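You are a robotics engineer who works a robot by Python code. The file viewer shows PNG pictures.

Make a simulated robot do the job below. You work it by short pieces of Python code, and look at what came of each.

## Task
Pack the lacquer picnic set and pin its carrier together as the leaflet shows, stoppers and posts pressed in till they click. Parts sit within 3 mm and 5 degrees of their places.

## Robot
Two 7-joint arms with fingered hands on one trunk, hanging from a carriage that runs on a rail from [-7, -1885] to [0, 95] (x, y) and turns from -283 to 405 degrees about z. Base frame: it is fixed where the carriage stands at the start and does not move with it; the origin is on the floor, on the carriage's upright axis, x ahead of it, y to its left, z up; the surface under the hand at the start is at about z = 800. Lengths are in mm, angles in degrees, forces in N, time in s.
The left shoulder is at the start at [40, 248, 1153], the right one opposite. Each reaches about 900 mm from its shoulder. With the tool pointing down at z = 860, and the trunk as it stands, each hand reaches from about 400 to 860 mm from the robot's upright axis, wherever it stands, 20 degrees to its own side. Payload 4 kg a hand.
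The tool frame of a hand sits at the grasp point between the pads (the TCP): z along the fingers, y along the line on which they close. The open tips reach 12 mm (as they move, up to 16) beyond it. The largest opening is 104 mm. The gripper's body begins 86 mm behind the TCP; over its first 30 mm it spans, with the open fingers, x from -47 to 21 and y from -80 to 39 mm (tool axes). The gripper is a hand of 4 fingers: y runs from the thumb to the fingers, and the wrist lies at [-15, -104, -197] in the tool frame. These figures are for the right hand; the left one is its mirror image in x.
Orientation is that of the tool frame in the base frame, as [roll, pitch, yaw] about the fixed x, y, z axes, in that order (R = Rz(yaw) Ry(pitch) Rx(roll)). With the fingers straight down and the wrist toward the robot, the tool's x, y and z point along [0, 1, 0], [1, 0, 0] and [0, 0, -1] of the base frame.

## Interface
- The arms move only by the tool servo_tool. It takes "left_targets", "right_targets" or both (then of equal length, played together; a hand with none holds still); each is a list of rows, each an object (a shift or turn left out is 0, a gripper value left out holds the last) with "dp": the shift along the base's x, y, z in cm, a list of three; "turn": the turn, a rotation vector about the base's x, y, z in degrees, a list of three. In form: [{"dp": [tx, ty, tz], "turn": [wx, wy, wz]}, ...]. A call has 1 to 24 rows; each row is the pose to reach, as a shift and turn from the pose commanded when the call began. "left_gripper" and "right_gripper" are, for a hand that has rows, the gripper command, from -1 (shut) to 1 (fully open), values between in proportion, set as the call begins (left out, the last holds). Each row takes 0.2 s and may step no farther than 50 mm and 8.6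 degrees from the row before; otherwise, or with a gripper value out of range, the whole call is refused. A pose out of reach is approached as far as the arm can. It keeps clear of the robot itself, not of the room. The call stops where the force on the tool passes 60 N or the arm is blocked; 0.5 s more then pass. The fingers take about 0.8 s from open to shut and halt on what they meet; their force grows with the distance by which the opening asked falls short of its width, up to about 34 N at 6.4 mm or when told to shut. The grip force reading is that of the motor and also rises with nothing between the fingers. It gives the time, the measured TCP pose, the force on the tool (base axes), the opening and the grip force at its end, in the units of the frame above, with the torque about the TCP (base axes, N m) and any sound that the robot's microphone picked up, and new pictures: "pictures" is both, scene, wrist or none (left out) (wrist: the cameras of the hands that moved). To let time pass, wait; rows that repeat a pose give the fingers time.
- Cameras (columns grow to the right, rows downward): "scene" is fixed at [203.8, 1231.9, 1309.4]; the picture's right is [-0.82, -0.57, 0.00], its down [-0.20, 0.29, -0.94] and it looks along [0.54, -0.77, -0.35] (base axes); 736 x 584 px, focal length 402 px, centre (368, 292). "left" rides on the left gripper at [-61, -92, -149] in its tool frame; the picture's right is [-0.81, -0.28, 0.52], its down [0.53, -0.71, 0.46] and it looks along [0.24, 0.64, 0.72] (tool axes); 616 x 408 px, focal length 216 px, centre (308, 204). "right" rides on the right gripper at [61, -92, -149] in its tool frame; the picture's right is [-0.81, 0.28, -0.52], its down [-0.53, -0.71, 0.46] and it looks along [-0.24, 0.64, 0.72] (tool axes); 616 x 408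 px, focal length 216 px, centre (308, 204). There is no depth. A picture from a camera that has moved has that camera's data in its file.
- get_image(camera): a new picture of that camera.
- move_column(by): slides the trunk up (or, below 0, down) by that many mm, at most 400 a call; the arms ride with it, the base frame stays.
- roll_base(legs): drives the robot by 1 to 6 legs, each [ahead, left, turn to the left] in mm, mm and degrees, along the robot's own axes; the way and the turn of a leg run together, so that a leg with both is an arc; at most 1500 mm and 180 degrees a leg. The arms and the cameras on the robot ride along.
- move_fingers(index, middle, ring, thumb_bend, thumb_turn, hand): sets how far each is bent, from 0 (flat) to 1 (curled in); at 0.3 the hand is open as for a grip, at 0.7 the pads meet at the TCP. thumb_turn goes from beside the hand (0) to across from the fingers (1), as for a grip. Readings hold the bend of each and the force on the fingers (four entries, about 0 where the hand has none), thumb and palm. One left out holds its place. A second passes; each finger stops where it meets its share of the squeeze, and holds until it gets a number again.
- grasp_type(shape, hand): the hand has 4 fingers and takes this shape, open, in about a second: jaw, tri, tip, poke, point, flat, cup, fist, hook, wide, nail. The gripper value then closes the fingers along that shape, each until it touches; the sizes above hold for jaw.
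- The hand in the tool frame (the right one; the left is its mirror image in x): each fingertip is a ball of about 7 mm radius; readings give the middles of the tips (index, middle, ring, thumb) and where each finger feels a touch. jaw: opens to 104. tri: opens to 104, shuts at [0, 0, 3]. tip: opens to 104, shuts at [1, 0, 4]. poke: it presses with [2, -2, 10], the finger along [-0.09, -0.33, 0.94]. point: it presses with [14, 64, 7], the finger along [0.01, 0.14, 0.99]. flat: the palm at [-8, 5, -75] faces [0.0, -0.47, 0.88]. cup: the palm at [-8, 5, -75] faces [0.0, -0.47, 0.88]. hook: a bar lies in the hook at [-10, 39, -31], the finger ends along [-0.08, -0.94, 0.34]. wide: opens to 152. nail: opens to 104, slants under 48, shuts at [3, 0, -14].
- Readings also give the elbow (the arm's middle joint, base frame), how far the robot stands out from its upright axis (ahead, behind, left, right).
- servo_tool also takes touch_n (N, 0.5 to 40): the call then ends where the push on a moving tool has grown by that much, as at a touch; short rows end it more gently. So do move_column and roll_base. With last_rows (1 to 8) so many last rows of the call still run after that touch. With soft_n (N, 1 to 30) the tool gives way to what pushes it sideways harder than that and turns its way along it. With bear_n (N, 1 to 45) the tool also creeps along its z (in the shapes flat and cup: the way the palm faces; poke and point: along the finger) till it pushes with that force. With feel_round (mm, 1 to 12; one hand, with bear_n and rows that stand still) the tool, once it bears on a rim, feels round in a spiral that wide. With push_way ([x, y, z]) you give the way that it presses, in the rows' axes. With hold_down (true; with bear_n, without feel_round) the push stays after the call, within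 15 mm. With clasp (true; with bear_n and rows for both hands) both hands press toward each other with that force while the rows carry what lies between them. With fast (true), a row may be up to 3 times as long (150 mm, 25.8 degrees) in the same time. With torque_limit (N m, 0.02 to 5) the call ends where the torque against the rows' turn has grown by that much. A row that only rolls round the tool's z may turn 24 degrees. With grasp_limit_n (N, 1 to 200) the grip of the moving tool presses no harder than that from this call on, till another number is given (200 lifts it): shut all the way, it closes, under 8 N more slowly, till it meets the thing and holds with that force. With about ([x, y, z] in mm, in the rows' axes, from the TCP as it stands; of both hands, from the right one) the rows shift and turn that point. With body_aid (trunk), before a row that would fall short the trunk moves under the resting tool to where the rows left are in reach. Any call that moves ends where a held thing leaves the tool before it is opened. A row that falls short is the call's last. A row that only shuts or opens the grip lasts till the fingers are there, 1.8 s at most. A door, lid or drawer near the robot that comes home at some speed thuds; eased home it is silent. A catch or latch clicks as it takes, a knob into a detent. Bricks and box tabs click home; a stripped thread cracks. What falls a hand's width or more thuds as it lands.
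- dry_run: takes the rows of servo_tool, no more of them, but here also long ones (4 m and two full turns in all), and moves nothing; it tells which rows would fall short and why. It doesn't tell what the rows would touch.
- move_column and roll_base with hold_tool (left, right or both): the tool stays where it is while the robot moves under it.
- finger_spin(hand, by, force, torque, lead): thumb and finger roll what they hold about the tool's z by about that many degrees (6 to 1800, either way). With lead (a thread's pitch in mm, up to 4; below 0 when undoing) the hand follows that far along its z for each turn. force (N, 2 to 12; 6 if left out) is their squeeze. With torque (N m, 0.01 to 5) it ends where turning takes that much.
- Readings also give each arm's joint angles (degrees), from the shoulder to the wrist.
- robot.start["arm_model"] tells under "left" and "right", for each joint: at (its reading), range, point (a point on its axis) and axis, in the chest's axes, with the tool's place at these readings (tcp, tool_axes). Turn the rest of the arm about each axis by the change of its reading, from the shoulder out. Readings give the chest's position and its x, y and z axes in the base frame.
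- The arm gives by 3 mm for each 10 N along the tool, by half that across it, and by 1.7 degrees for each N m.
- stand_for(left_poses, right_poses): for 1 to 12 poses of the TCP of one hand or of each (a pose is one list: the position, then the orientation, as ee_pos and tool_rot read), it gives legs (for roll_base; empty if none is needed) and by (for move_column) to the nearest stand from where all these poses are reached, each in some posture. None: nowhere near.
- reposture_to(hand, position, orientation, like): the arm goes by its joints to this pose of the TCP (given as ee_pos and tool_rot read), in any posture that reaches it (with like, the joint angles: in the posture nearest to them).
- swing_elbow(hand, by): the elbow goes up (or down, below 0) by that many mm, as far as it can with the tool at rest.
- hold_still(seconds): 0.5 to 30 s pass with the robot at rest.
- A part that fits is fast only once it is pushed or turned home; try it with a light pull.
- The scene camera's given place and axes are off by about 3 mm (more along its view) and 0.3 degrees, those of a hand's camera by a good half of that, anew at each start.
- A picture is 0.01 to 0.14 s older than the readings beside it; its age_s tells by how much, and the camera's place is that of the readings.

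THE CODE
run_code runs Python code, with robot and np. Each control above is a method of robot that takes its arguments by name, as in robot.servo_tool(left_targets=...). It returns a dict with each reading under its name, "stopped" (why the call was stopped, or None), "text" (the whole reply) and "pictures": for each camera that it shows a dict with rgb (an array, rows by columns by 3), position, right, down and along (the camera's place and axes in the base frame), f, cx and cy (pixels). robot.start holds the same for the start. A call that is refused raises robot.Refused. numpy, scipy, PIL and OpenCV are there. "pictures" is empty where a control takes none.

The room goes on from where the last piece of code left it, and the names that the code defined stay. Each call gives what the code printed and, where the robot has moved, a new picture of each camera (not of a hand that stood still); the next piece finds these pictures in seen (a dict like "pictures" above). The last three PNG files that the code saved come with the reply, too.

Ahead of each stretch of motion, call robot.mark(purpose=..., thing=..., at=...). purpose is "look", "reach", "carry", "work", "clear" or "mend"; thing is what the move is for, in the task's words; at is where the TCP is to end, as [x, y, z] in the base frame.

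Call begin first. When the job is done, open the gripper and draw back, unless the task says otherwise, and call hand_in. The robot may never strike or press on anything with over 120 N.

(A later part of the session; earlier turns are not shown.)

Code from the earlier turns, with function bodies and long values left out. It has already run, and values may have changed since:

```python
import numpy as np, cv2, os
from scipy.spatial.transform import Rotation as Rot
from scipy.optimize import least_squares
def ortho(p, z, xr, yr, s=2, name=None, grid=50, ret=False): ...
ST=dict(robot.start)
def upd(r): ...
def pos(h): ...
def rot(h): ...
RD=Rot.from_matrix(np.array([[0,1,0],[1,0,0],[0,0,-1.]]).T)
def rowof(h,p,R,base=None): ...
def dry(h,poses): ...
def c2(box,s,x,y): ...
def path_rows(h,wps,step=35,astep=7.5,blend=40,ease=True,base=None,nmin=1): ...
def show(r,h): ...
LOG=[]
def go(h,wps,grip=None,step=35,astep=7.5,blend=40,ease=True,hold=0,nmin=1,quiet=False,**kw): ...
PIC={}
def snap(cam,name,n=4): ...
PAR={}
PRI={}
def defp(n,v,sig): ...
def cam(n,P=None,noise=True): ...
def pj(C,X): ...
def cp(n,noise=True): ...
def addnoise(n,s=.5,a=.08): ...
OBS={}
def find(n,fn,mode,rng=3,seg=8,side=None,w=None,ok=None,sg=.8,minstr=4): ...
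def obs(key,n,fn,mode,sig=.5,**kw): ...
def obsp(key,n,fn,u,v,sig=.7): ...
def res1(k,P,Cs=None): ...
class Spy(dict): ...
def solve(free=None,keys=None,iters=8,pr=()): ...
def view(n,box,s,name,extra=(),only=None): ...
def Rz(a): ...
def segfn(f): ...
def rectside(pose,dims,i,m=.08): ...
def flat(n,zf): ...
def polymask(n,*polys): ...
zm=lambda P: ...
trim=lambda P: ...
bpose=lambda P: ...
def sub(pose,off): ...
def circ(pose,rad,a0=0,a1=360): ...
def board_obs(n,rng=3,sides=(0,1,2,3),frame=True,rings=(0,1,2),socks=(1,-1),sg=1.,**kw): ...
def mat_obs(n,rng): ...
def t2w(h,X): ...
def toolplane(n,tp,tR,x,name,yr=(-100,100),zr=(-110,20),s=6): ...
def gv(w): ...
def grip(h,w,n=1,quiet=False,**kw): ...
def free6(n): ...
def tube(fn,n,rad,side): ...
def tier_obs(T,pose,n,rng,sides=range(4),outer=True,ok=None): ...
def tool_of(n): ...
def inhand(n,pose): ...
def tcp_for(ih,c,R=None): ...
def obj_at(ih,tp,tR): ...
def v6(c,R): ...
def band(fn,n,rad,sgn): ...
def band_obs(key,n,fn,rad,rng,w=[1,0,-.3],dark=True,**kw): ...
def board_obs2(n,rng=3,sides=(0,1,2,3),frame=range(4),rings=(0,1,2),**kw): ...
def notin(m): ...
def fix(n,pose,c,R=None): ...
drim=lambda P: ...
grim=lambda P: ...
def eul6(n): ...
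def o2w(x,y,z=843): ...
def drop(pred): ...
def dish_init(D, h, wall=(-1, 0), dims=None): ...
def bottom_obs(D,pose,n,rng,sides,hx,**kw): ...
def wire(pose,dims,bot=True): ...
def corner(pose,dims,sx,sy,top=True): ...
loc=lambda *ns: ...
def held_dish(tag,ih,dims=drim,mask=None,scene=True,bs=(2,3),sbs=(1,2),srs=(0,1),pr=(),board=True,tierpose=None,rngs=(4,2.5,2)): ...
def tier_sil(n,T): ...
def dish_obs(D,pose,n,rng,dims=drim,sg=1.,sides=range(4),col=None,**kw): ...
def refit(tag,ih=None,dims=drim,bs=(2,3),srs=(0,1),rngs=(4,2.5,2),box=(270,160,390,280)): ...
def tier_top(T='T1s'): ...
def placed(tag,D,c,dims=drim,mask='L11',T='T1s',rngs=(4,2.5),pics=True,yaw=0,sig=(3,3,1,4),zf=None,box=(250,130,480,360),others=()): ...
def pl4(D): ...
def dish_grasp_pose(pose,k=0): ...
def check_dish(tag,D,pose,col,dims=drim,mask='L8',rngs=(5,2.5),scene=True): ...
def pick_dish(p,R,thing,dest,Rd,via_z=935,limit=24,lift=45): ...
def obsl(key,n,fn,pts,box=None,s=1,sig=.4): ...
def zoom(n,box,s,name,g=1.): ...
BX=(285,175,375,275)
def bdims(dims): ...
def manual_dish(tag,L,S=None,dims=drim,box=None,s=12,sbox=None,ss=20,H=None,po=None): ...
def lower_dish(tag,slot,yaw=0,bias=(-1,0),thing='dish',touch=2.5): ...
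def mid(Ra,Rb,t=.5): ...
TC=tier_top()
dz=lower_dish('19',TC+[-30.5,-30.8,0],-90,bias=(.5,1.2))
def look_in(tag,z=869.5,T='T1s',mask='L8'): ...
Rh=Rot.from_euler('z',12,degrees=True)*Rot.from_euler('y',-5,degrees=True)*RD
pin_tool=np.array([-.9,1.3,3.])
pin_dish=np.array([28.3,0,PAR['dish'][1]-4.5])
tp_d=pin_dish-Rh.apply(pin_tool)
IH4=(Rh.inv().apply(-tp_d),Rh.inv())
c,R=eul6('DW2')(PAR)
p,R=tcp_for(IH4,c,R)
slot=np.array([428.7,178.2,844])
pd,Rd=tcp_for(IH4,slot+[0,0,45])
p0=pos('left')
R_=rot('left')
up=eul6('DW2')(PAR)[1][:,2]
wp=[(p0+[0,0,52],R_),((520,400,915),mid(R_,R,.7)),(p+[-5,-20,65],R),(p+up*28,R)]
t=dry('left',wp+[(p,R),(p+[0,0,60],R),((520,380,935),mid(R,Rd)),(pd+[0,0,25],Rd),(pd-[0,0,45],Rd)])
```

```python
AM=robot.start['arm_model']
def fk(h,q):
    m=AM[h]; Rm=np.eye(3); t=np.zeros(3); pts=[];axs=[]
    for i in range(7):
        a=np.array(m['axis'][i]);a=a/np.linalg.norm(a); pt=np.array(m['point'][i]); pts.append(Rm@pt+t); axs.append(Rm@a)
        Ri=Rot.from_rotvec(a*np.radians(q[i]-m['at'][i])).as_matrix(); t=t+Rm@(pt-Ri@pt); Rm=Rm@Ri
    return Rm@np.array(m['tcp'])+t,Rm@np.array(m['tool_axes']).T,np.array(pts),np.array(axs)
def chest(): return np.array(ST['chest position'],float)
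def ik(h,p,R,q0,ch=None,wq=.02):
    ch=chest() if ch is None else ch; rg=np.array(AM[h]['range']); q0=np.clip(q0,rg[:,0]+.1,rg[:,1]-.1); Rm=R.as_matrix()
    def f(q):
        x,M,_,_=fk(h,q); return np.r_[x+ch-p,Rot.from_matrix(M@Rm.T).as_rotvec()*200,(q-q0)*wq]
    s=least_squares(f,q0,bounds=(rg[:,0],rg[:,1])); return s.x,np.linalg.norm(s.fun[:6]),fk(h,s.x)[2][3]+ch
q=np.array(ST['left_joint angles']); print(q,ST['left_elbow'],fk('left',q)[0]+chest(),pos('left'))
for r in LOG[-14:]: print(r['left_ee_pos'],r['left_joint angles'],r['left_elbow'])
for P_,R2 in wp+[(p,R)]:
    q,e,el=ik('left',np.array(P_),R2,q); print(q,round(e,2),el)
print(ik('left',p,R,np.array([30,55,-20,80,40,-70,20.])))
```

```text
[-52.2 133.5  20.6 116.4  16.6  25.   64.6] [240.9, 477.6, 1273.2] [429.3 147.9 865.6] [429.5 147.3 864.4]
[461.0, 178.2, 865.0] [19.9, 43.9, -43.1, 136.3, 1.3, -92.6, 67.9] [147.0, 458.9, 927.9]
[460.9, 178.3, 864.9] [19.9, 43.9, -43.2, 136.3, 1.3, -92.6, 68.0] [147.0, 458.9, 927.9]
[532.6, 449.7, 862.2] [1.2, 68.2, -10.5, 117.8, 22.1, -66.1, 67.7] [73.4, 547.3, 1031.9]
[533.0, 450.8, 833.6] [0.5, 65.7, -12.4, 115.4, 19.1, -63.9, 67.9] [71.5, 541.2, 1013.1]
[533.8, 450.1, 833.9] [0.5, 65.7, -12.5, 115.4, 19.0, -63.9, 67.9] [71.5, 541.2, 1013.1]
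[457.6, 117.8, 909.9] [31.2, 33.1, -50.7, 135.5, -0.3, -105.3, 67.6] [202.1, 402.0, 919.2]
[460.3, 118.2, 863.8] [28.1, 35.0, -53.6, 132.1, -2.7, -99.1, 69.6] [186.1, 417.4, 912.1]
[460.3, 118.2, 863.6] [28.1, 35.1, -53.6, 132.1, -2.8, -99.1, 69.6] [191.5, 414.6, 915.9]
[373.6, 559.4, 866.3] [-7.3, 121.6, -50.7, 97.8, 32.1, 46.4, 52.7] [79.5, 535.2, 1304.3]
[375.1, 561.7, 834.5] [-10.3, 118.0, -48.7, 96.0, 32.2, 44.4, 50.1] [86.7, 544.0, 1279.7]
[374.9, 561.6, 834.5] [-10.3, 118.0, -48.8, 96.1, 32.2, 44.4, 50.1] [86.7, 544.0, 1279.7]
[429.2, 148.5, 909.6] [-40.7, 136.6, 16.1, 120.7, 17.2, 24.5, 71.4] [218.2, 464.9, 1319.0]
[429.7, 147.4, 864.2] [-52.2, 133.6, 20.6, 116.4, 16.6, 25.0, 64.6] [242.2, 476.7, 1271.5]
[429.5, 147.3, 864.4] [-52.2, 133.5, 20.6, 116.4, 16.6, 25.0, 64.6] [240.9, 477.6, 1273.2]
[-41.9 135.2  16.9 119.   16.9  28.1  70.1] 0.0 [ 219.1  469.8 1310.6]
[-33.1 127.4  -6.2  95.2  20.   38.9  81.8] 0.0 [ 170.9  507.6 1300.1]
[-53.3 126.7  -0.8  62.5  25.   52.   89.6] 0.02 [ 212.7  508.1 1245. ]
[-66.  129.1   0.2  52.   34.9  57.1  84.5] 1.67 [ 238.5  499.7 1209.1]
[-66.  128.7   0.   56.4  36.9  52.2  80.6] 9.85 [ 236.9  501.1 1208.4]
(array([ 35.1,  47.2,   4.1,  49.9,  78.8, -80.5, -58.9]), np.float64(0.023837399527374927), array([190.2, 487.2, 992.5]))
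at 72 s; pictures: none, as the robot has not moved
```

```python
def sols(h,p,R,n=40,seed=0,ch=None):
    rs=np.random.RandomState(seed); rg=np.array(AM[h]['range']); out=[]
    for i in range(n):
        q,e,el=ik(h,np.array(p,float),R,rs.uniform(rg[:,0]*.7,rg[:,1]*.9),ch=ch,wq=.003)
        if e<.3: out.append((q,el,np.min(np.minimum(q-rg[:,0],rg[:,1]-q))))
    return sorted(out,key=lambda a:a[1][2])
def jpath(h,qa,qb,n=11):
    for t in np.linspace(0,1,n):
        x,M,pts,_=fk(h,qa+(qb-qa)*t); print(round(t,1),x+chest(),(Rot.from_matrix(M)*RD.inv()).as_rotvec(degrees=True),'elbow',pts[3]+chest(),'wrist',pts[5]+chest())
qa,_,_=ik('left',p0+[0,0,70],R_,np.array(ST['left_joint angles']))
for q,el,m in sols('left',p+[0,0,75],R): print(q,el,round(m))
```

```text
[ 40.5  42.3  17.3  55.9  63.9 -93.  -53.7] [213.4 472.9 995.4] 22
[ 39.5  45.1  12.8  55.9  69.2 -90.5 -52.7] [ 204.8  482.4 1000.1] 24
[ 38.3  50.5   3.8  55.9  79.2 -85.6 -51.3] [ 190.2  499.5 1012.4] 29
[ 38.3  50.6   3.7  55.9  79.4 -85.6 -51.3] [ 190.   499.7 1012.6] 29
[  57.7   21.9   54.7   55.9   12.9 -107.4  -72.1] [ 295.2  392.3 1013.4] 8
[ 38.3  51.1   2.7  55.9  80.4 -85.1 -51.2] [ 188.6  501.3 1014.1] 30
[ 38.8  57.3  -8.9  55.9  91.7 -79.4 -50.8] [ 175.2  518.3 1033.4] 36
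[ 70.6  16.2  74.9  56.  164.  107.1  94.9] [ 328.   366.6 1061. ] 0
[ 70.6  16.2  74.9  56.  164.  107.1  94.9] [ 328.   366.6 1061. ] 0
[ 53.1  69.6 -46.7  56.  -61.8  67.1 125.8] [ 159.2  544.  1090.4] 46
[  78.2   15.    86.3   55.9  -31.4 -104.3  -91.7] [ 338.7  361.2 1093.7] 11
[ 67.6  72.5 -70.3  56.  -50.4  62.8 122.7] [ 159.   548.4 1115.8] 49
[ 68.4  72.5 -71.5  55.9 130.1 -62.7 -57.5] [ 159.2  548.5 1116.9] 34
[ 69.   72.6 -72.4  56.  -49.5  62.5 122.4] [ 159.2  548.6 1117.9] 50
[ 76.4  73.1 -83.5  56.  -44.6  61.  120.8] [ 160.2  549.3 1128.3] 51
[  89.1   72.9 -102.4   56.   -36.2   58.8  117.8] [ 163.3  549.  1145.5] 45
[ 96.   17.8 112.8  56.  114.8  92.4  77.6] [ 339.   374.1 1173.4] 23
[  99.3   19.3  118.    55.9  -71.6  -89.4 -103.6] [ 334.8  380.8 1187.7] 26
[-57.1 123.    8.2  55.9  15.4  55.2  95.2] [ 207.2  517.5 1226.2] 9
[112.5  29.3 141.   55.9  79.4  74.9  75.4] [ 300.9  423.5 1236.7] 6
[-56.7 129.5  -3.8  55.9  30.9  57.6  88.5] [ 227.1  499.6 1240.6] 9
[115.4  32.7 147.   55.9  71.5  71.2  76.5] [ 288.8  437.  1243.8] 0
[115.4  32.7 147.   55.9  71.5  71.2  76.5] [ 288.8  437.  1243.9] 0
[-57.1 132.1  -8.2  55.9  37.   59.   86.2] [ 235.6  491.5 1244.6] 9
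[ -57.3  132.5   -8.9   56.  -142.   -59.2  -94.2] [ 237.   490.2 1245.1] 9
at 72 s; pictures: none, as the robot has not moved
```

```python
print(qa)
for qb in ([38.8,57.3,-8.9,55.9,91.7,-79.4,-50.8],[53.1,69.6,-46.7,56.,-61.8,67.1,125.8],[39.5,45.1,12.8,55.9,69.2,-90.5,-52.7]):
    print(qb); jpath('left',qa,np.array(qb))
```

```text
[-38.4 135.9  15.8 119.7  17.   29.4  72. ]
[38.8, 57.3, -8.9, 55.9, 91.7, -79.4, -50.8]
0.0 [429.5 147.3 934.4] [-12.7 -11.3 -79.4] elbow [ 210.8  467.4 1322.9] wrist [ 424.6  302.1 1095.9]
0.1 [ 549.   225.  1000.5] [  2.9 -28.6 -64.4] elbow [ 169.9  498.8 1315.6] wrist [ 446.4  363.8 1142.8]
0.2 [ 624.7  338.2 1072.9] [ 17.  -38.9 -47.2] elbow [ 132.6  525.2 1297.1] wrist [ 452.5  429.4 1182.9]
0.3 [ 652.1  467.3 1127.6] [ 27.7 -42.2 -29.3] elbow [ 102.1  546.1 1269. ] wrist [ 446.4  495.  1211. ]
0.4 [ 641.1  589.2 1147.5] [ 33.4 -39.3 -13.2] elbow [  80.5  561.1 1233.5] wrist [ 433.3  556.9 1223.8]
0.5 [ 609.9  683.5 1128.7] [ 33.6 -32.1  -1. ] elbow [  69.8  569.8 1193.3] wrist [ 419.1  611.4 1220.7]
0.6 [ 577.4  737.2 1079.8] [ 28.9 -22.9   5.4] elbow [  70.6  572.1 1151.8] wrist [ 409.7  655.2 1203.1]
0.7 [ 556.5  746.2 1017.5] [ 20.3 -14.2   5.2] elbow [  82.9  568.  1112.1] wrist [ 409.6  685.6 1174.9]
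0.8 [552.1 715.  960. ] [ 9.7 -7.8 -1.5] elbow [ 105.7  557.5 1077.4] wrist [ 421.8  700.9 1141.3]
0.9 [561.3 653.7 921.6] [ -1.5  -5.1 -13.6] elbow [ 137.3  540.7 1050.4] wrist [ 446.9  699.9 1108.2]
1.0 [577.3 574.7 909.2] [-11.9  -6.7 -30. ] elbow [ 175.2  518.2 1033.3] wrist [ 483.8  682.6 1081.3]
[53.1, 69.6, -46.7, 56.0, -61.8, 67.1, 125.8]
0.0 [429.5 147.3 934.4] [-12.7 -11.3 -79.4] elbow [ 210.8  467.4 1322.9] wrist [ 424.6  302.1 1095.9]
0.1 [485.1 224.9 975.8] [ -6.9 -16.5 -72.9] elbow [ 168.   495.6 1321.9] wrist [ 443.   374.5 1136.8]
0.2 [ 518.   306.4 1012.4] [ -2.6 -20.4 -66.1] elbow [ 128.7  519.9 1309.3] wrist [ 444.6  447.7 1169.6]
0.3 [ 532.5  385.6 1037. ] [  0.1 -22.9 -59.2] elbow [  96.1  540.  1286.6] wrist [ 434.6  517.1 1189.3]
0.4 [ 534.7  456.7 1045.8] [  0.9 -24.1 -52.5] elbow [  72.8  555.4 1256.1] wrist [ 419.3  578.7 1193.6]
0.5 [ 531.4  515.  1038.3] [  0.1 -24.1 -46.3] elbow [  60.4  566.  1221. ] wrist [ 405.6  629.5 1183.6]
0.6 [ 528.8  557.5 1017.2] [ -1.9 -22.9 -40.9] elbow [  60.   571.6 1184.5] wrist [ 398.9  667.2 1162.5]
0.7 [531.2 582.7 987.6] [ -4.8 -20.5 -36.6] elbow [  71.1  572.1 1150.2] wrist [ 403.2  690.8 1135.9]
0.8 [540.4 591.9 956. ] [ -7.9 -16.9 -33.5] elbow [  92.9  567.5 1121.4] wrist [ 419.6  700.4 1109.8]
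0.9 [556.3 587.8 928.3] [-10.5 -12.3 -31.4] elbow [ 123.1  558.1 1100.7] wrist [ 447.3  697.1 1090.1]
1.0 [577.3 574.8 909.8] [-11.9  -6.8 -30. ] elbow [ 159.1  544.1 1090.4] wrist [ 483.5  682.7 1081.8]
[39.5, 45.1, 12.8, 55.9, 69.2, -90.5, -52.7]
0.0 [429.5 147.3 934.4] [-12.7 -11.3 -79.4] elbow [ 210.8  467.4 1322.9] wrist [ 424.6  302.1 1095.9]
0.1 [ 556.2  220.9 1014.6] [  5.  -31.3 -65.4] elbow [ 167.1  502.4 1312. ] wrist [ 447.6  360.  1152.1]
0.2 [ 634.8  335.3 1106.5] [ 21.1 -43.6 -47.7] elbow [ 128.   531.1 1288.4] wrist [ 453.   424.3 1201.7]
0.3 [ 659.   471.3 1179.5] [ 33.4 -48.  -28.3] elbow [  96.8  552.6 1253.9] wrist [ 444.   491.3 1238. ]
0.4 [ 640.1  604.4 1210.6] [ 40.  -45.2 -10.1] elbow [  76.5  566.4 1211.5] wrist [ 426.4  556.5 1256.4]
0.5 [ 599.9  710.7 1192.4] [ 40.2 -37.1   4. ] elbow [  68.9  572.1 1164.8] wrist [ 407.3  615.6 1255. ]
0.6 [ 561.2  773.  1134.1] [ 34.5 -26.6  11.6] elbow [  74.7  569.7 1117.8] wrist [ 393.9  664.  1235.1]
0.7 [ 539.4  784.  1056. ] [ 24.6 -16.3  11.5] elbow [  93.3  559.1 1074.5] wrist [ 392.2  697.8 1200.8]
0.8 [539.2 746.9 981.8] [12.3 -8.8  3.7] elbow [ 123.1  540.7 1038.5] wrist [ 406.4  713.6 1158.7]
0.9 [555.4 672.4 929.9] [ -0.3  -5.4 -10.6] elbow [ 161.5  514.9 1013. ] wrist [ 437.5  709.  1116.5]
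1.0 [577.7 575.1 909.9] [-11.9  -6.8 -29.9] elbow [ 204.9  482.4 1000.1] wrist [ 483.6  682.9 1081.9]
at 72 s; pictures: none, as the robot has not moved
```

```python
robot.mark(purpose='clear',thing='blue dish',at=(p0+[0,0,65]).tolist())
r=go('left',[(p0+[0,0,65],R_)],step=30)
robot.mark(purpose='reach',thing='white dish',at=p.tolist())
def repost(h,p,R,like=None):
    a=dict(hand=h,position=np.round(p,1).tolist(),orientation=R.as_euler('xyz',degrees=True).round(2).tolist())
    if like is not None: a['like']=[float(x) for x in like]
    r=upd(robot.reposture_to(**a)); LOG.append(r); show(r,h); print(r[h+'_joint angles'],r[h+'_elbow']); return r
try:
    r=repost('left',p+up*60,R,[38.8,57.3,-8.9,55.9,91.7,-79.4,-50.8])
    snap('left','L21');snap('scene','S21');PIC['L21']['mask']=PIC['L8']['mask']
    view('L21',(250,190,400,340),7,'a.png',extra=wire(eul6('DW2'),drim))
    print(dry('left',[(p,R),(p+[0,0,60],R),((520,380,935),mid(R,Rd)),(pd+[0,0,25],Rd),(pd-[0,0,45],Rd)]))
except robot.Refused as e: print('refused',e)
```

```text
left pos [430.7 147.  928.3] rot [-12.7 -11.3 -79.4] F [0.7, -0.3, -0.9] T [-0.03, 0.0, 0.0] w 23.4 ff [0.1, 0.0, 0.0, 0.0, 0.1, 0.0] stop None t 73.7
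left pos [579.  587.  893.8] rot [-11.7  -6.9 -29.9] F [0.0, 0.0, 0.0] T [0.0, -0.02, -0.01] w 23.4 ff [0.0, 0.0, 0.0, 0.0, 0.0, 0.1] stop None t 77.4
[39.4, 54.5, -5.5, 51.7, 87.9, -80.7, -54.4] [184.6, 510.9, 1029.6]
every row is in reach
left fingertips at the last pose, as now bent (base frame): [[473.0, 182.0, 865.0], [445.0, 184.0, 915.0], [438.0, 200.0, 923.0], [437.0, 174.0, 863.0]]
at 77 s; pictures: scene, left, a.png
```

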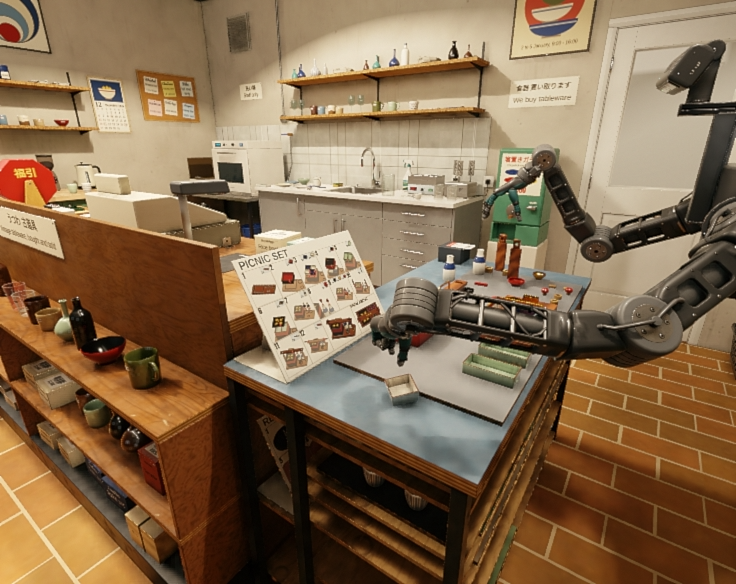

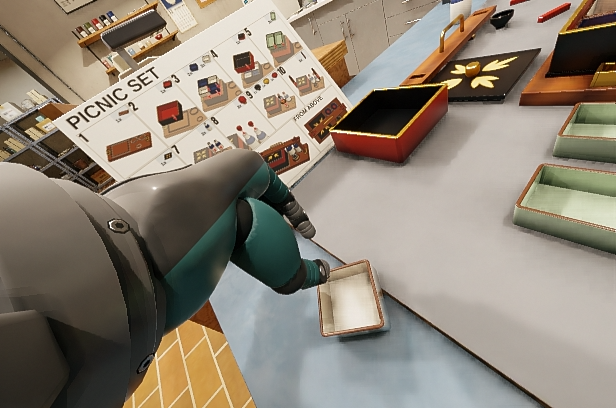

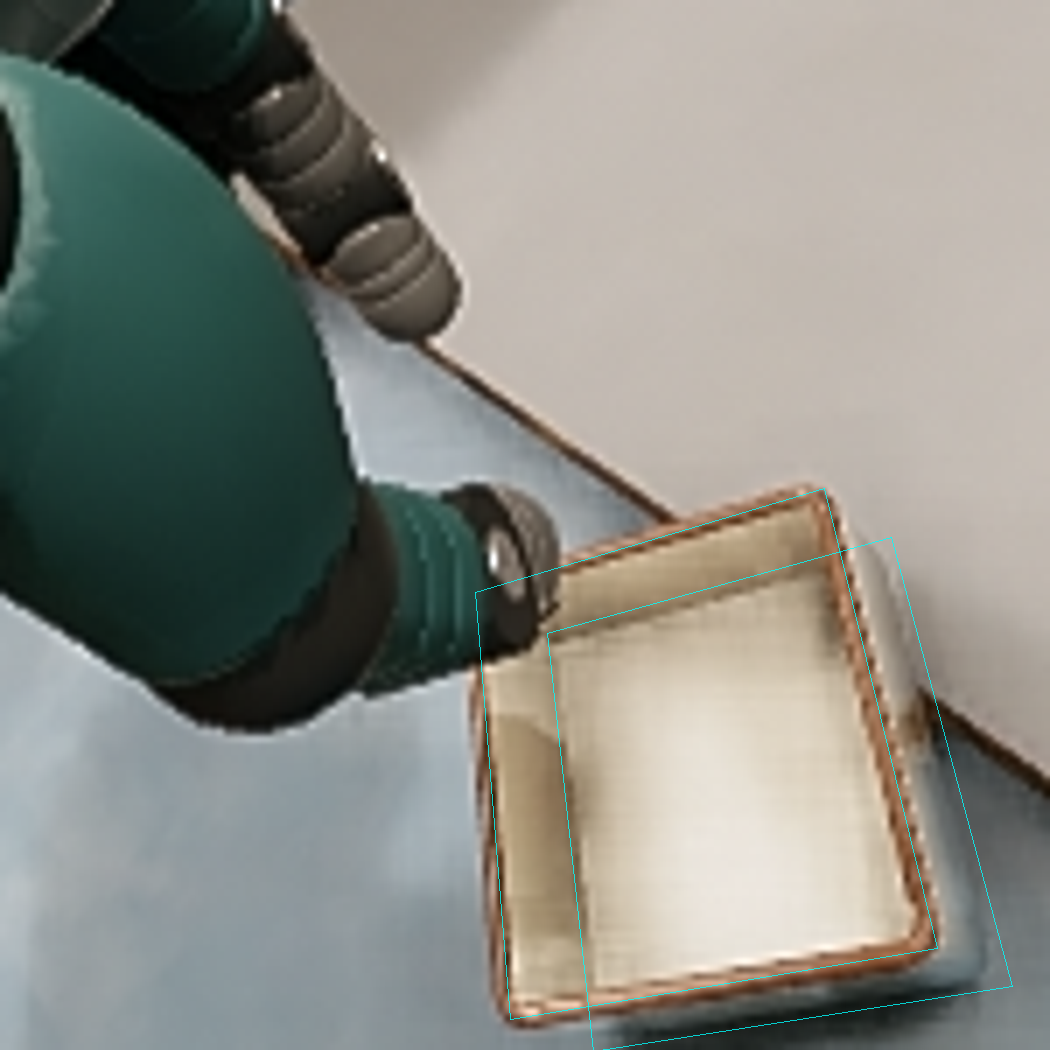

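```python
dish_obs('DW2',eul6('DW2'),'L21',3,sg=1.4,col='red')
for D in('G1','G2'): dish_obs(D,flat(D,zm),'L21',2.5,dims=grim,sg=1,col='red')
solve(free=loc('DW2','L21'),pr=['DW2','n_L21'])
c,R=eul6('DW2')(PAR); p,R=tcp_for(IH4,c,R); up=eul6('DW2')(PAR)[1][:,2]; p=p-PAR['n_L21'][:3]; print(p)
r=go('left',[(p+up*20,R),(p,R)],step=14,blend=5)
r=grip('left',0,1,grasp_limit_n=24)
robot.mark(purpose='carry',thing='white dish',at=(pd-[0,0,33]).tolist())
r=go('left',[(p+[0,0,60],R),((520,390,935),mid(R,Rd)),(pd+[0,0,24],Rd),(pd,Rd)],step=28,blend=50); print(r['left_fingertips'])
DCOL='red'
n,po=held_dish('22',IH4,mask='L11',rngs=(5,3),srs=(),board=True)
BX2=(285,215,395,325); view('L22',BX2,10,'c.png',extra=wire(po,drim),only='zz');
```

```text
DW2 [557.44 588.25 808.54 -10.78   0.77 -42.4 ] +- [0.5  0.4  0.4  0.62 0.72 0.46]
n_L21 [-0.06 -0.03 -0.33  0.02 -0.01  0.  ] +- [0.23 0.29 0.33 0.06 0.08 0.06]
bad []
[577.8 575.5 835.2]
left pos [577.2 574.8 835. ] rot [-11.7  -6.9 -29.8] F [0.8, -0.6, 0.5] T [0.01, 0.02, 0.03] w 23.4 ff [0.1, 0.0, 0.0, 0.0, 0.1, 0.0] stop None t 79.0
left pos [577.  574.6 834.9] rot [-11.7  -6.8 -29.8] F [-0.4, 0.7, -0.1] T [0.01, -0.01, -0.01] w 0.0 ff [16.6, 0.1, 0.1, 0.0, 16.7, 0.0] stop None t 80.5
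   > left_mean force: [0.09, -0.15, 0.2]
   > left_touch: [[-1.1, 1.1, 2.6], -, -, [-0.7, -2.0, 3.6]]
   > right_mean force: [0.02, 0.08, 0.05]
   tips [[-2.3, 4.3, 4.2], [8.0, -4.0, -48.6], [24.6, -7.3, -57.1], [-0.5, -6.8, 2.9]] gf 23.8
left pos [455.8 177.7 913.6] rot [-0.2 -5.1 11.9] F [-0.3, 0.9, -0.2] T [0.0, -0.01, 0.02] w 0.0 ff [22.7, 0.0, 0.0, 0.0, 22.6, 0.1] stop None t 84.9
   > left_touch: [[-1.0, 0.8, 4.0], -, -, [-0.8, -1.1, 3.3]]
[[-2.3, 4.3, 4.2], [8.4, -2.2, -59.0], [25.1, -5.3, -66.2], [0.0, -6.5, 2.1]]
bad [('H22r3', 'L22', -1.56, 3.98), ('H22b2', 'L22', -0.19, 1.57), ('T1sin2', 'L22', -0.13, 1.15)]
H22 [431.46 179.13 890.96   0.14 -10.14  -2.66] +- [0.27 0.46 0.79 0.46 0.72 0.52]
n_L22 [ 0.8  -1.07 -0.66  0.03  0.02  0.01] +- [0.1  0.09 0.26 0.05 0.07 0.03]
bad [('H22r0', 'L22', 1.66, 1.66), ('T1sin2', 'L22', -0.09, 1.1)]
at 85 s; pictures: scene, left, a.png, b.png, c.png
```

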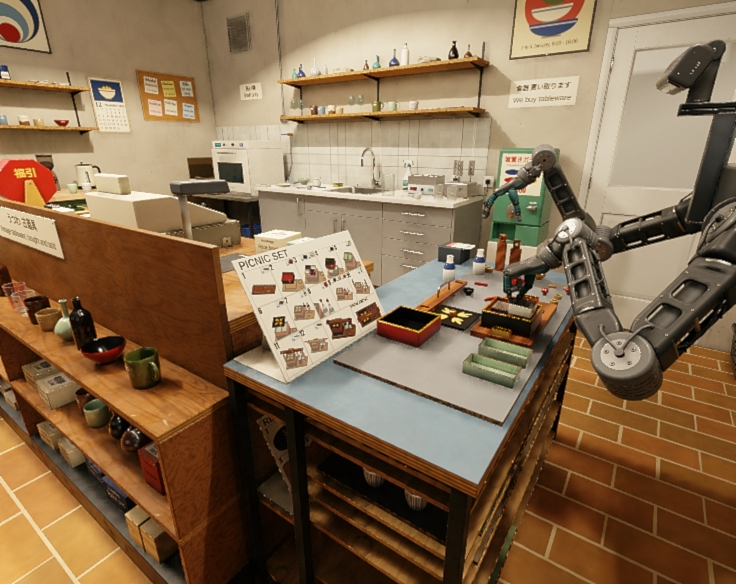

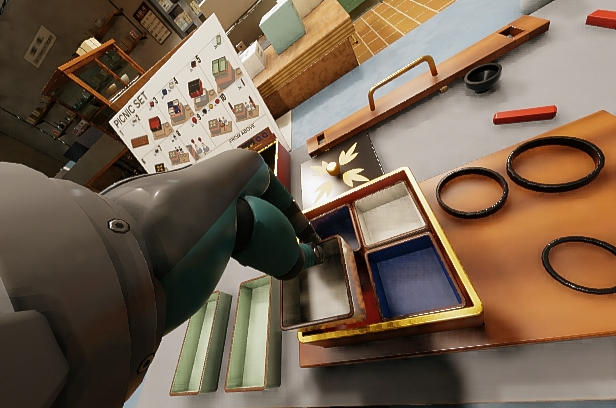

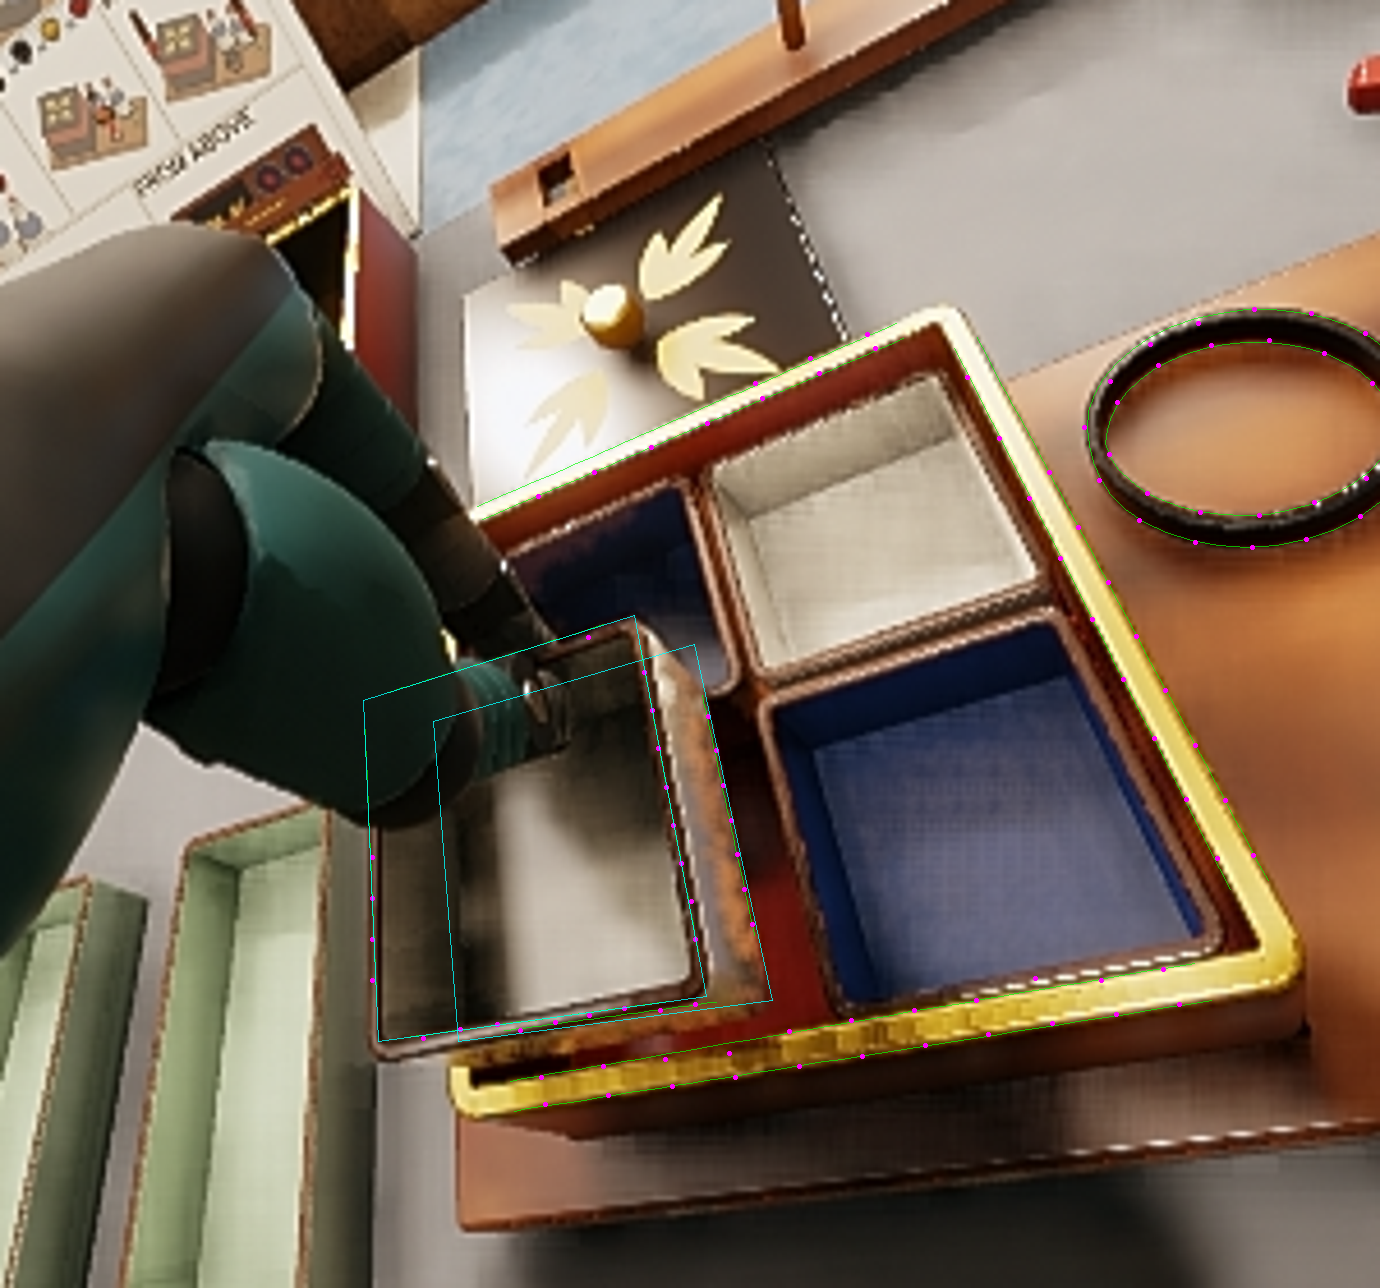

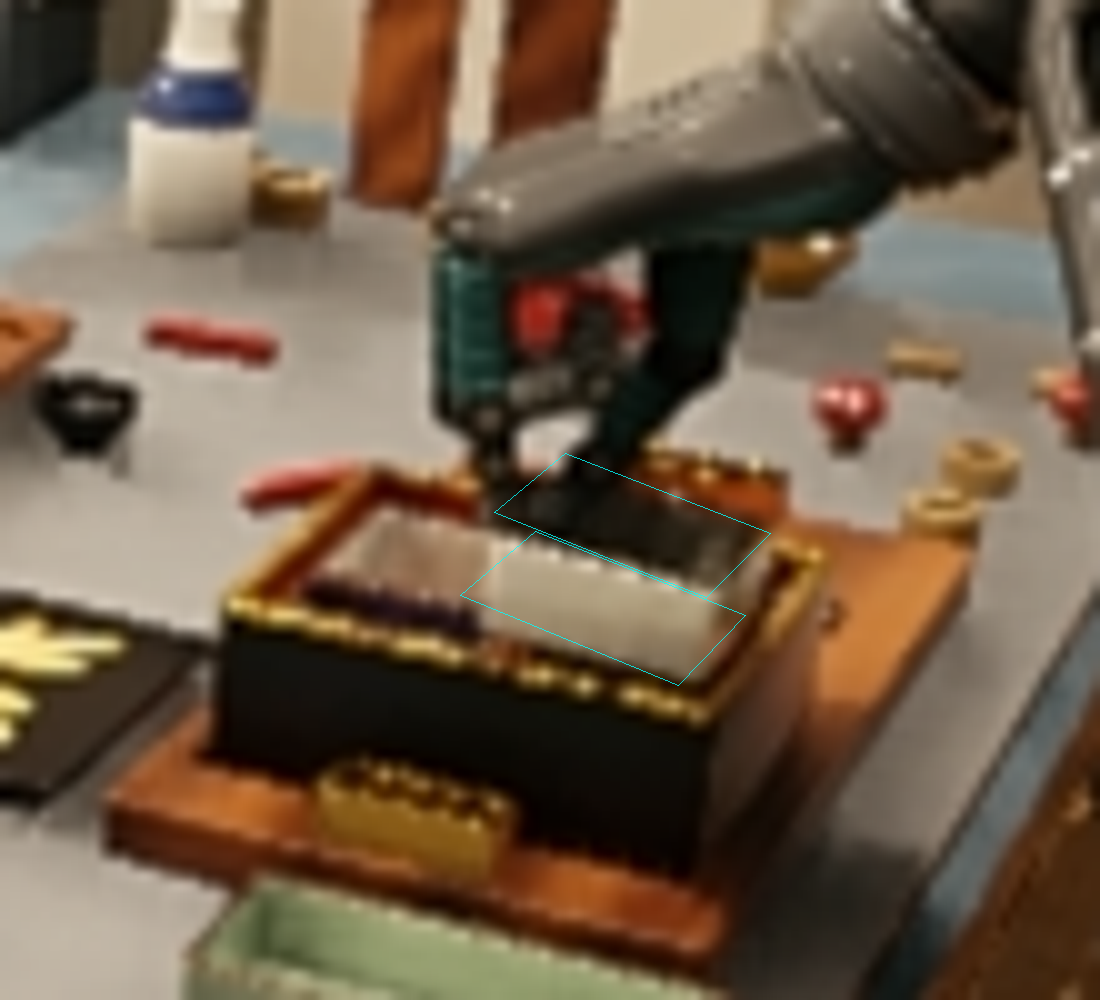

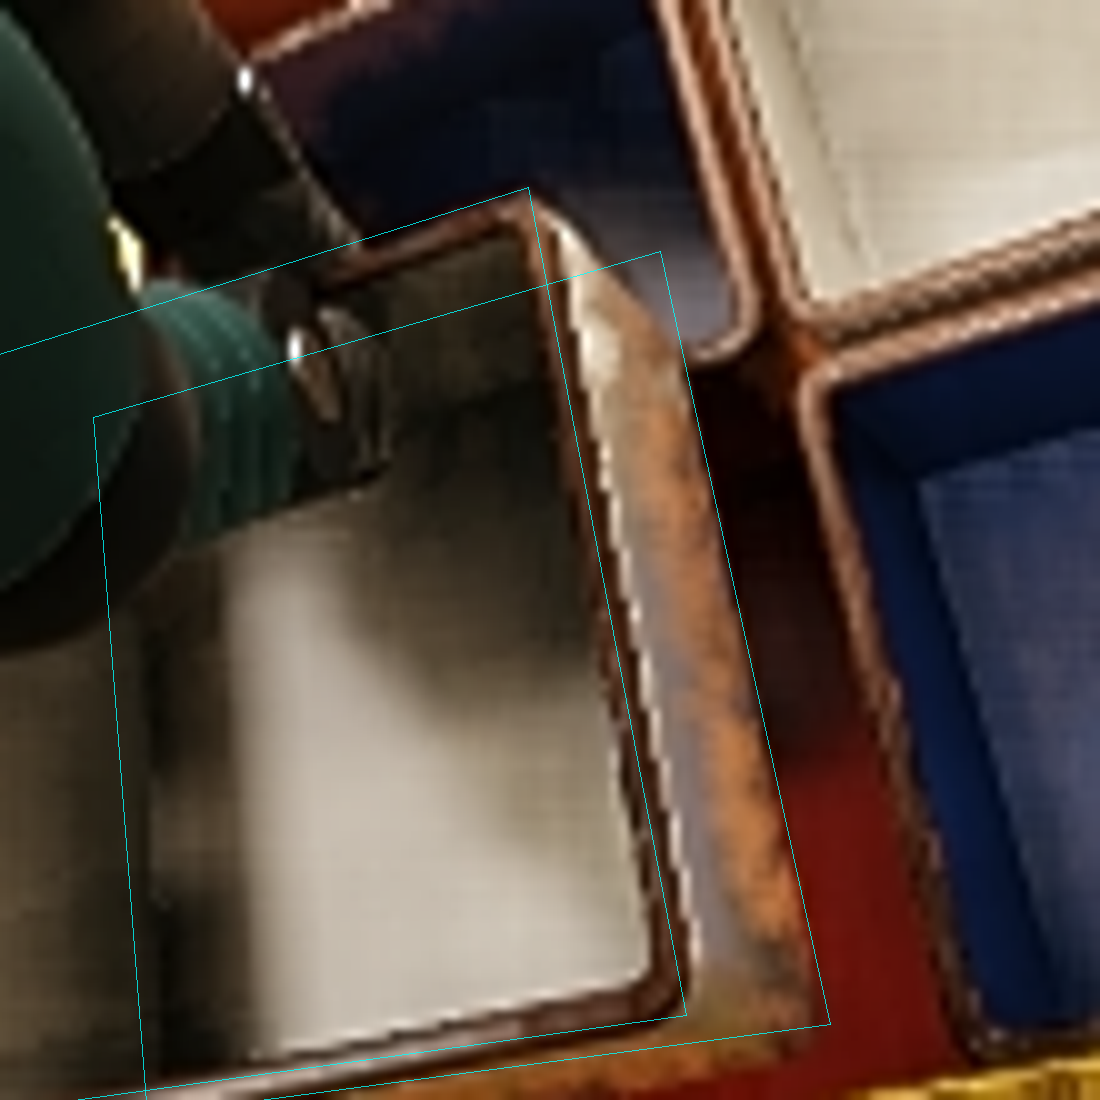

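```python
BX2=(272,225,382,340); zoom('L22',BX2,10,'a.png',.65); zoom('S22',(495,285,545,325),20,'b.png',.8)
```

```text
at 85 s; pictures: a.png, b.png
```

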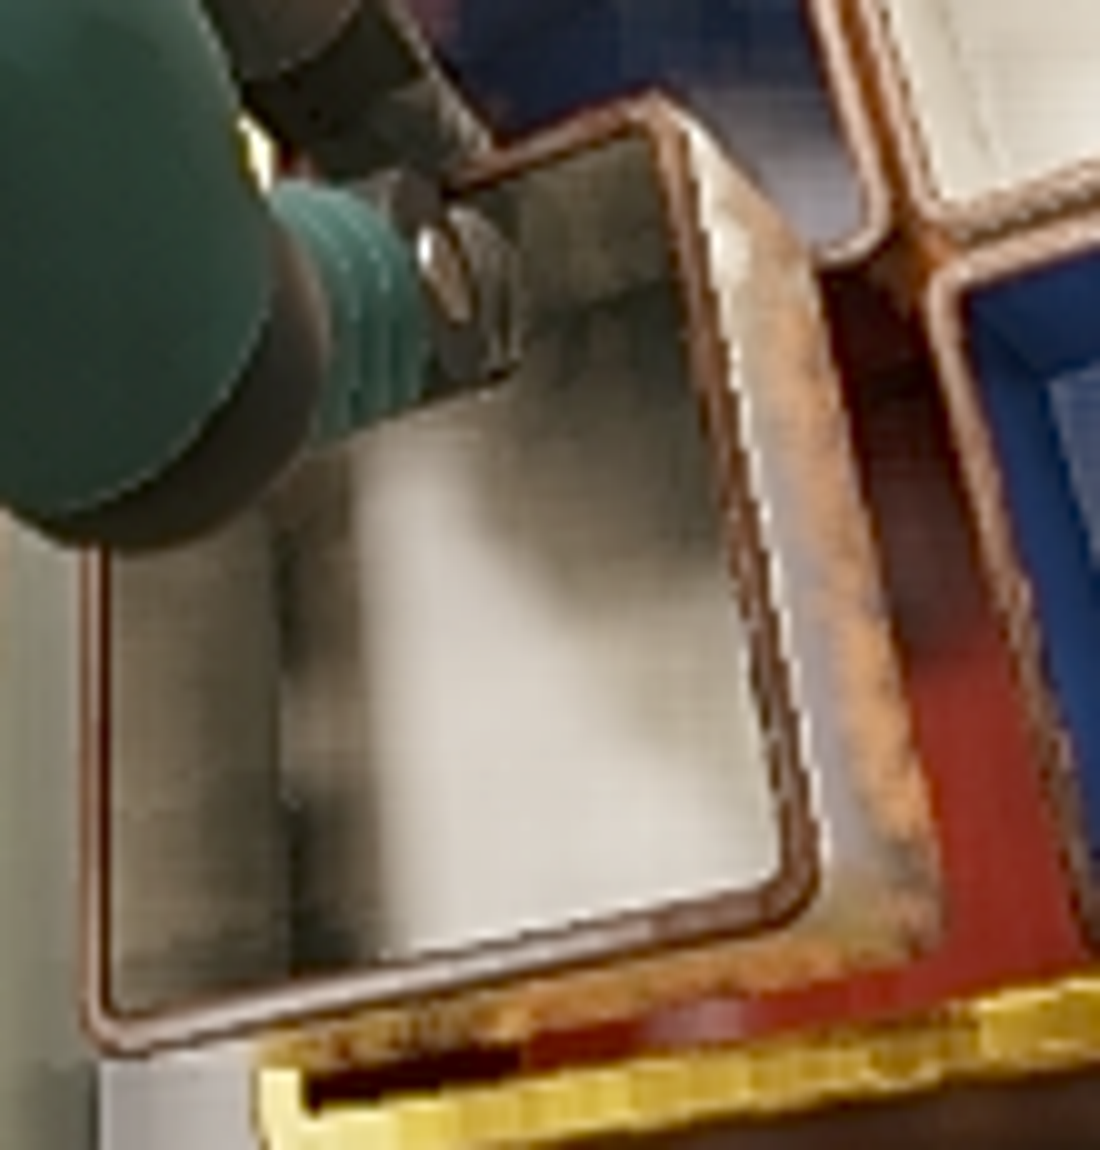

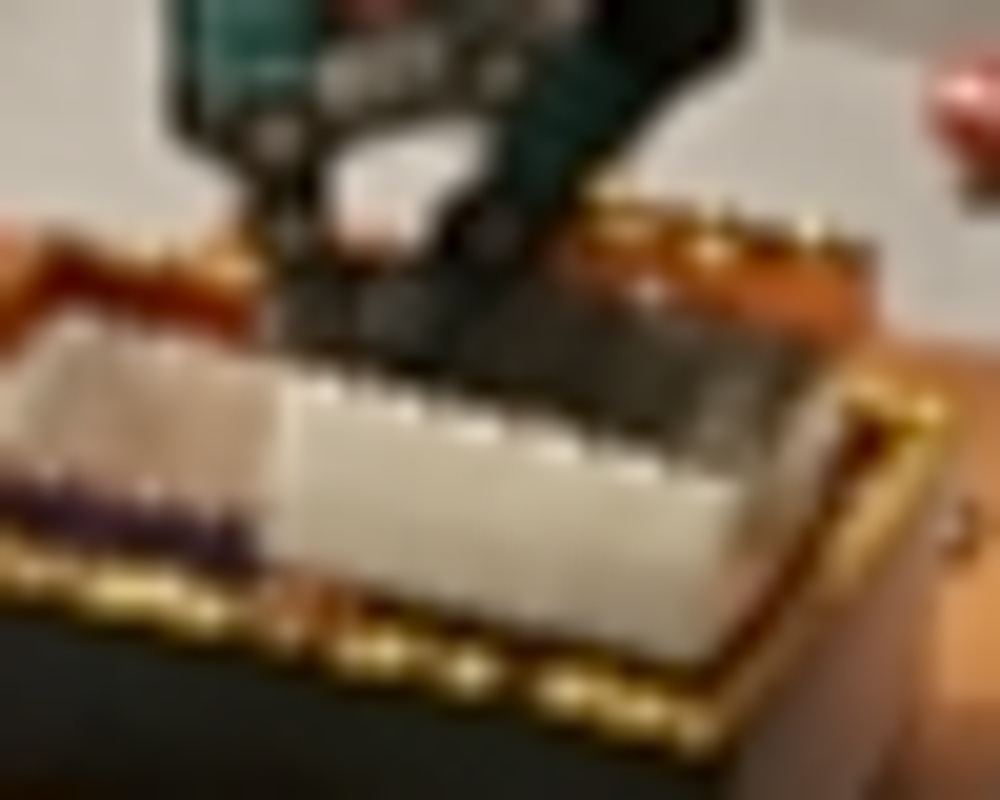

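```python
defp('P2',[490.8,116.8,844,0],[3,3,1,4]);defp('P3',[428.8,116.8,844,0],[3,3,1,4])
PAR['H22'][:]=PRI['H22'][0]
manual_dish('22',dict(r0=[(490,168),(620,115)],r3=[(672,170),(735,500),(797,850)],r2=[(160,1029),(450,967),(740,910)],r1=[(96,580),(96,800),(95,990)],b3=[(828,320),(880,600),(932,830)],b2=[(540,1035),(700,1003),(880,968)]),
  dict(r1=[(320,378),(500,425),(700,478)],b1=[(320,580),(500,622),(660,660)],r3=[(640,295),(780,335)],r2=[(760,460),(825,370)]),box=BX2,s=10,sbox=(495,285,545,325))
for rng in(3,2):
    dish_obs('P2',pl4('P2'),'L22',rng,sg=1.2,col='white');dish_obs('P3',pl4('P3'),'L22',rng,sg=1.4,col='blue',sides=(0,1,3));dish_obs('P1',pl4('P1'),'L22',rng,sg=1.2,col='blue',sides=(0,3),ok=lambda uv,X:uv[:,0]>312)
    solve(free=loc('P1','P2','P3','H22','L22'),pr=['P1','P2','P3','H22'])
print(tier_top())
view('L22',(270,160,490,350),6,'c.png',extra=wire(pl4('P1'),drim,False));
```

```text
H22 [427.46 179.21 889.03  -1.24  -1.9    0.01] +- [0.19 0.27 0.35 0.37 0.37 0.26]
n_L22 [ 0.82 -1.07 -0.78  0.01  0.    0.01] +- [0.1  0.09 0.24 0.05 0.07 0.03]
bad [('T1sin2', 'L22', -0.09, 1.1)]
P1 [490.44 178.03 844.31   1.85] +- [0.28 0.15 0.28 0.47]
P2 [487.21 118.4  846.2    0.48] +- [0.5  0.35 0.91 0.61]
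P3 [428.89 117.42 843.86   0.58] +- [0.32 0.13 0.56 0.35]
H22 [427.51 179.13 888.94  -1.27  -1.9    0.01] +- [0.19 0.27 0.34 0.37 0.37 0.26]
bad [('T1sin2', 'L22', -0.04, 1.1), ('P2r0', 'L22', -2.92, 2.92), ('P2r3', 'L22', -4.7, 4.7)]
P1 [490.45 178.03 844.32   1.87] +- [0.28 0.15 0.28 0.47]
P2 [488.23 119.14 843.93   0.61] +- [0.53 0.37 0.98 0.6 ]
P3 [428.93 117.41 843.86   0.52] +- [0.32 0.12 0.55 0.35]
H22 [427.49 179.16 888.98  -1.25  -1.91   0.01] +- [0.19 0.27 0.34 0.37 0.37 0.26]
bad [('T1sin2', 'L22', -0.07, 1.1)]
[459.3 147.7 881.6]
at 85 s; pictures: a.png, b.png, c.png
```

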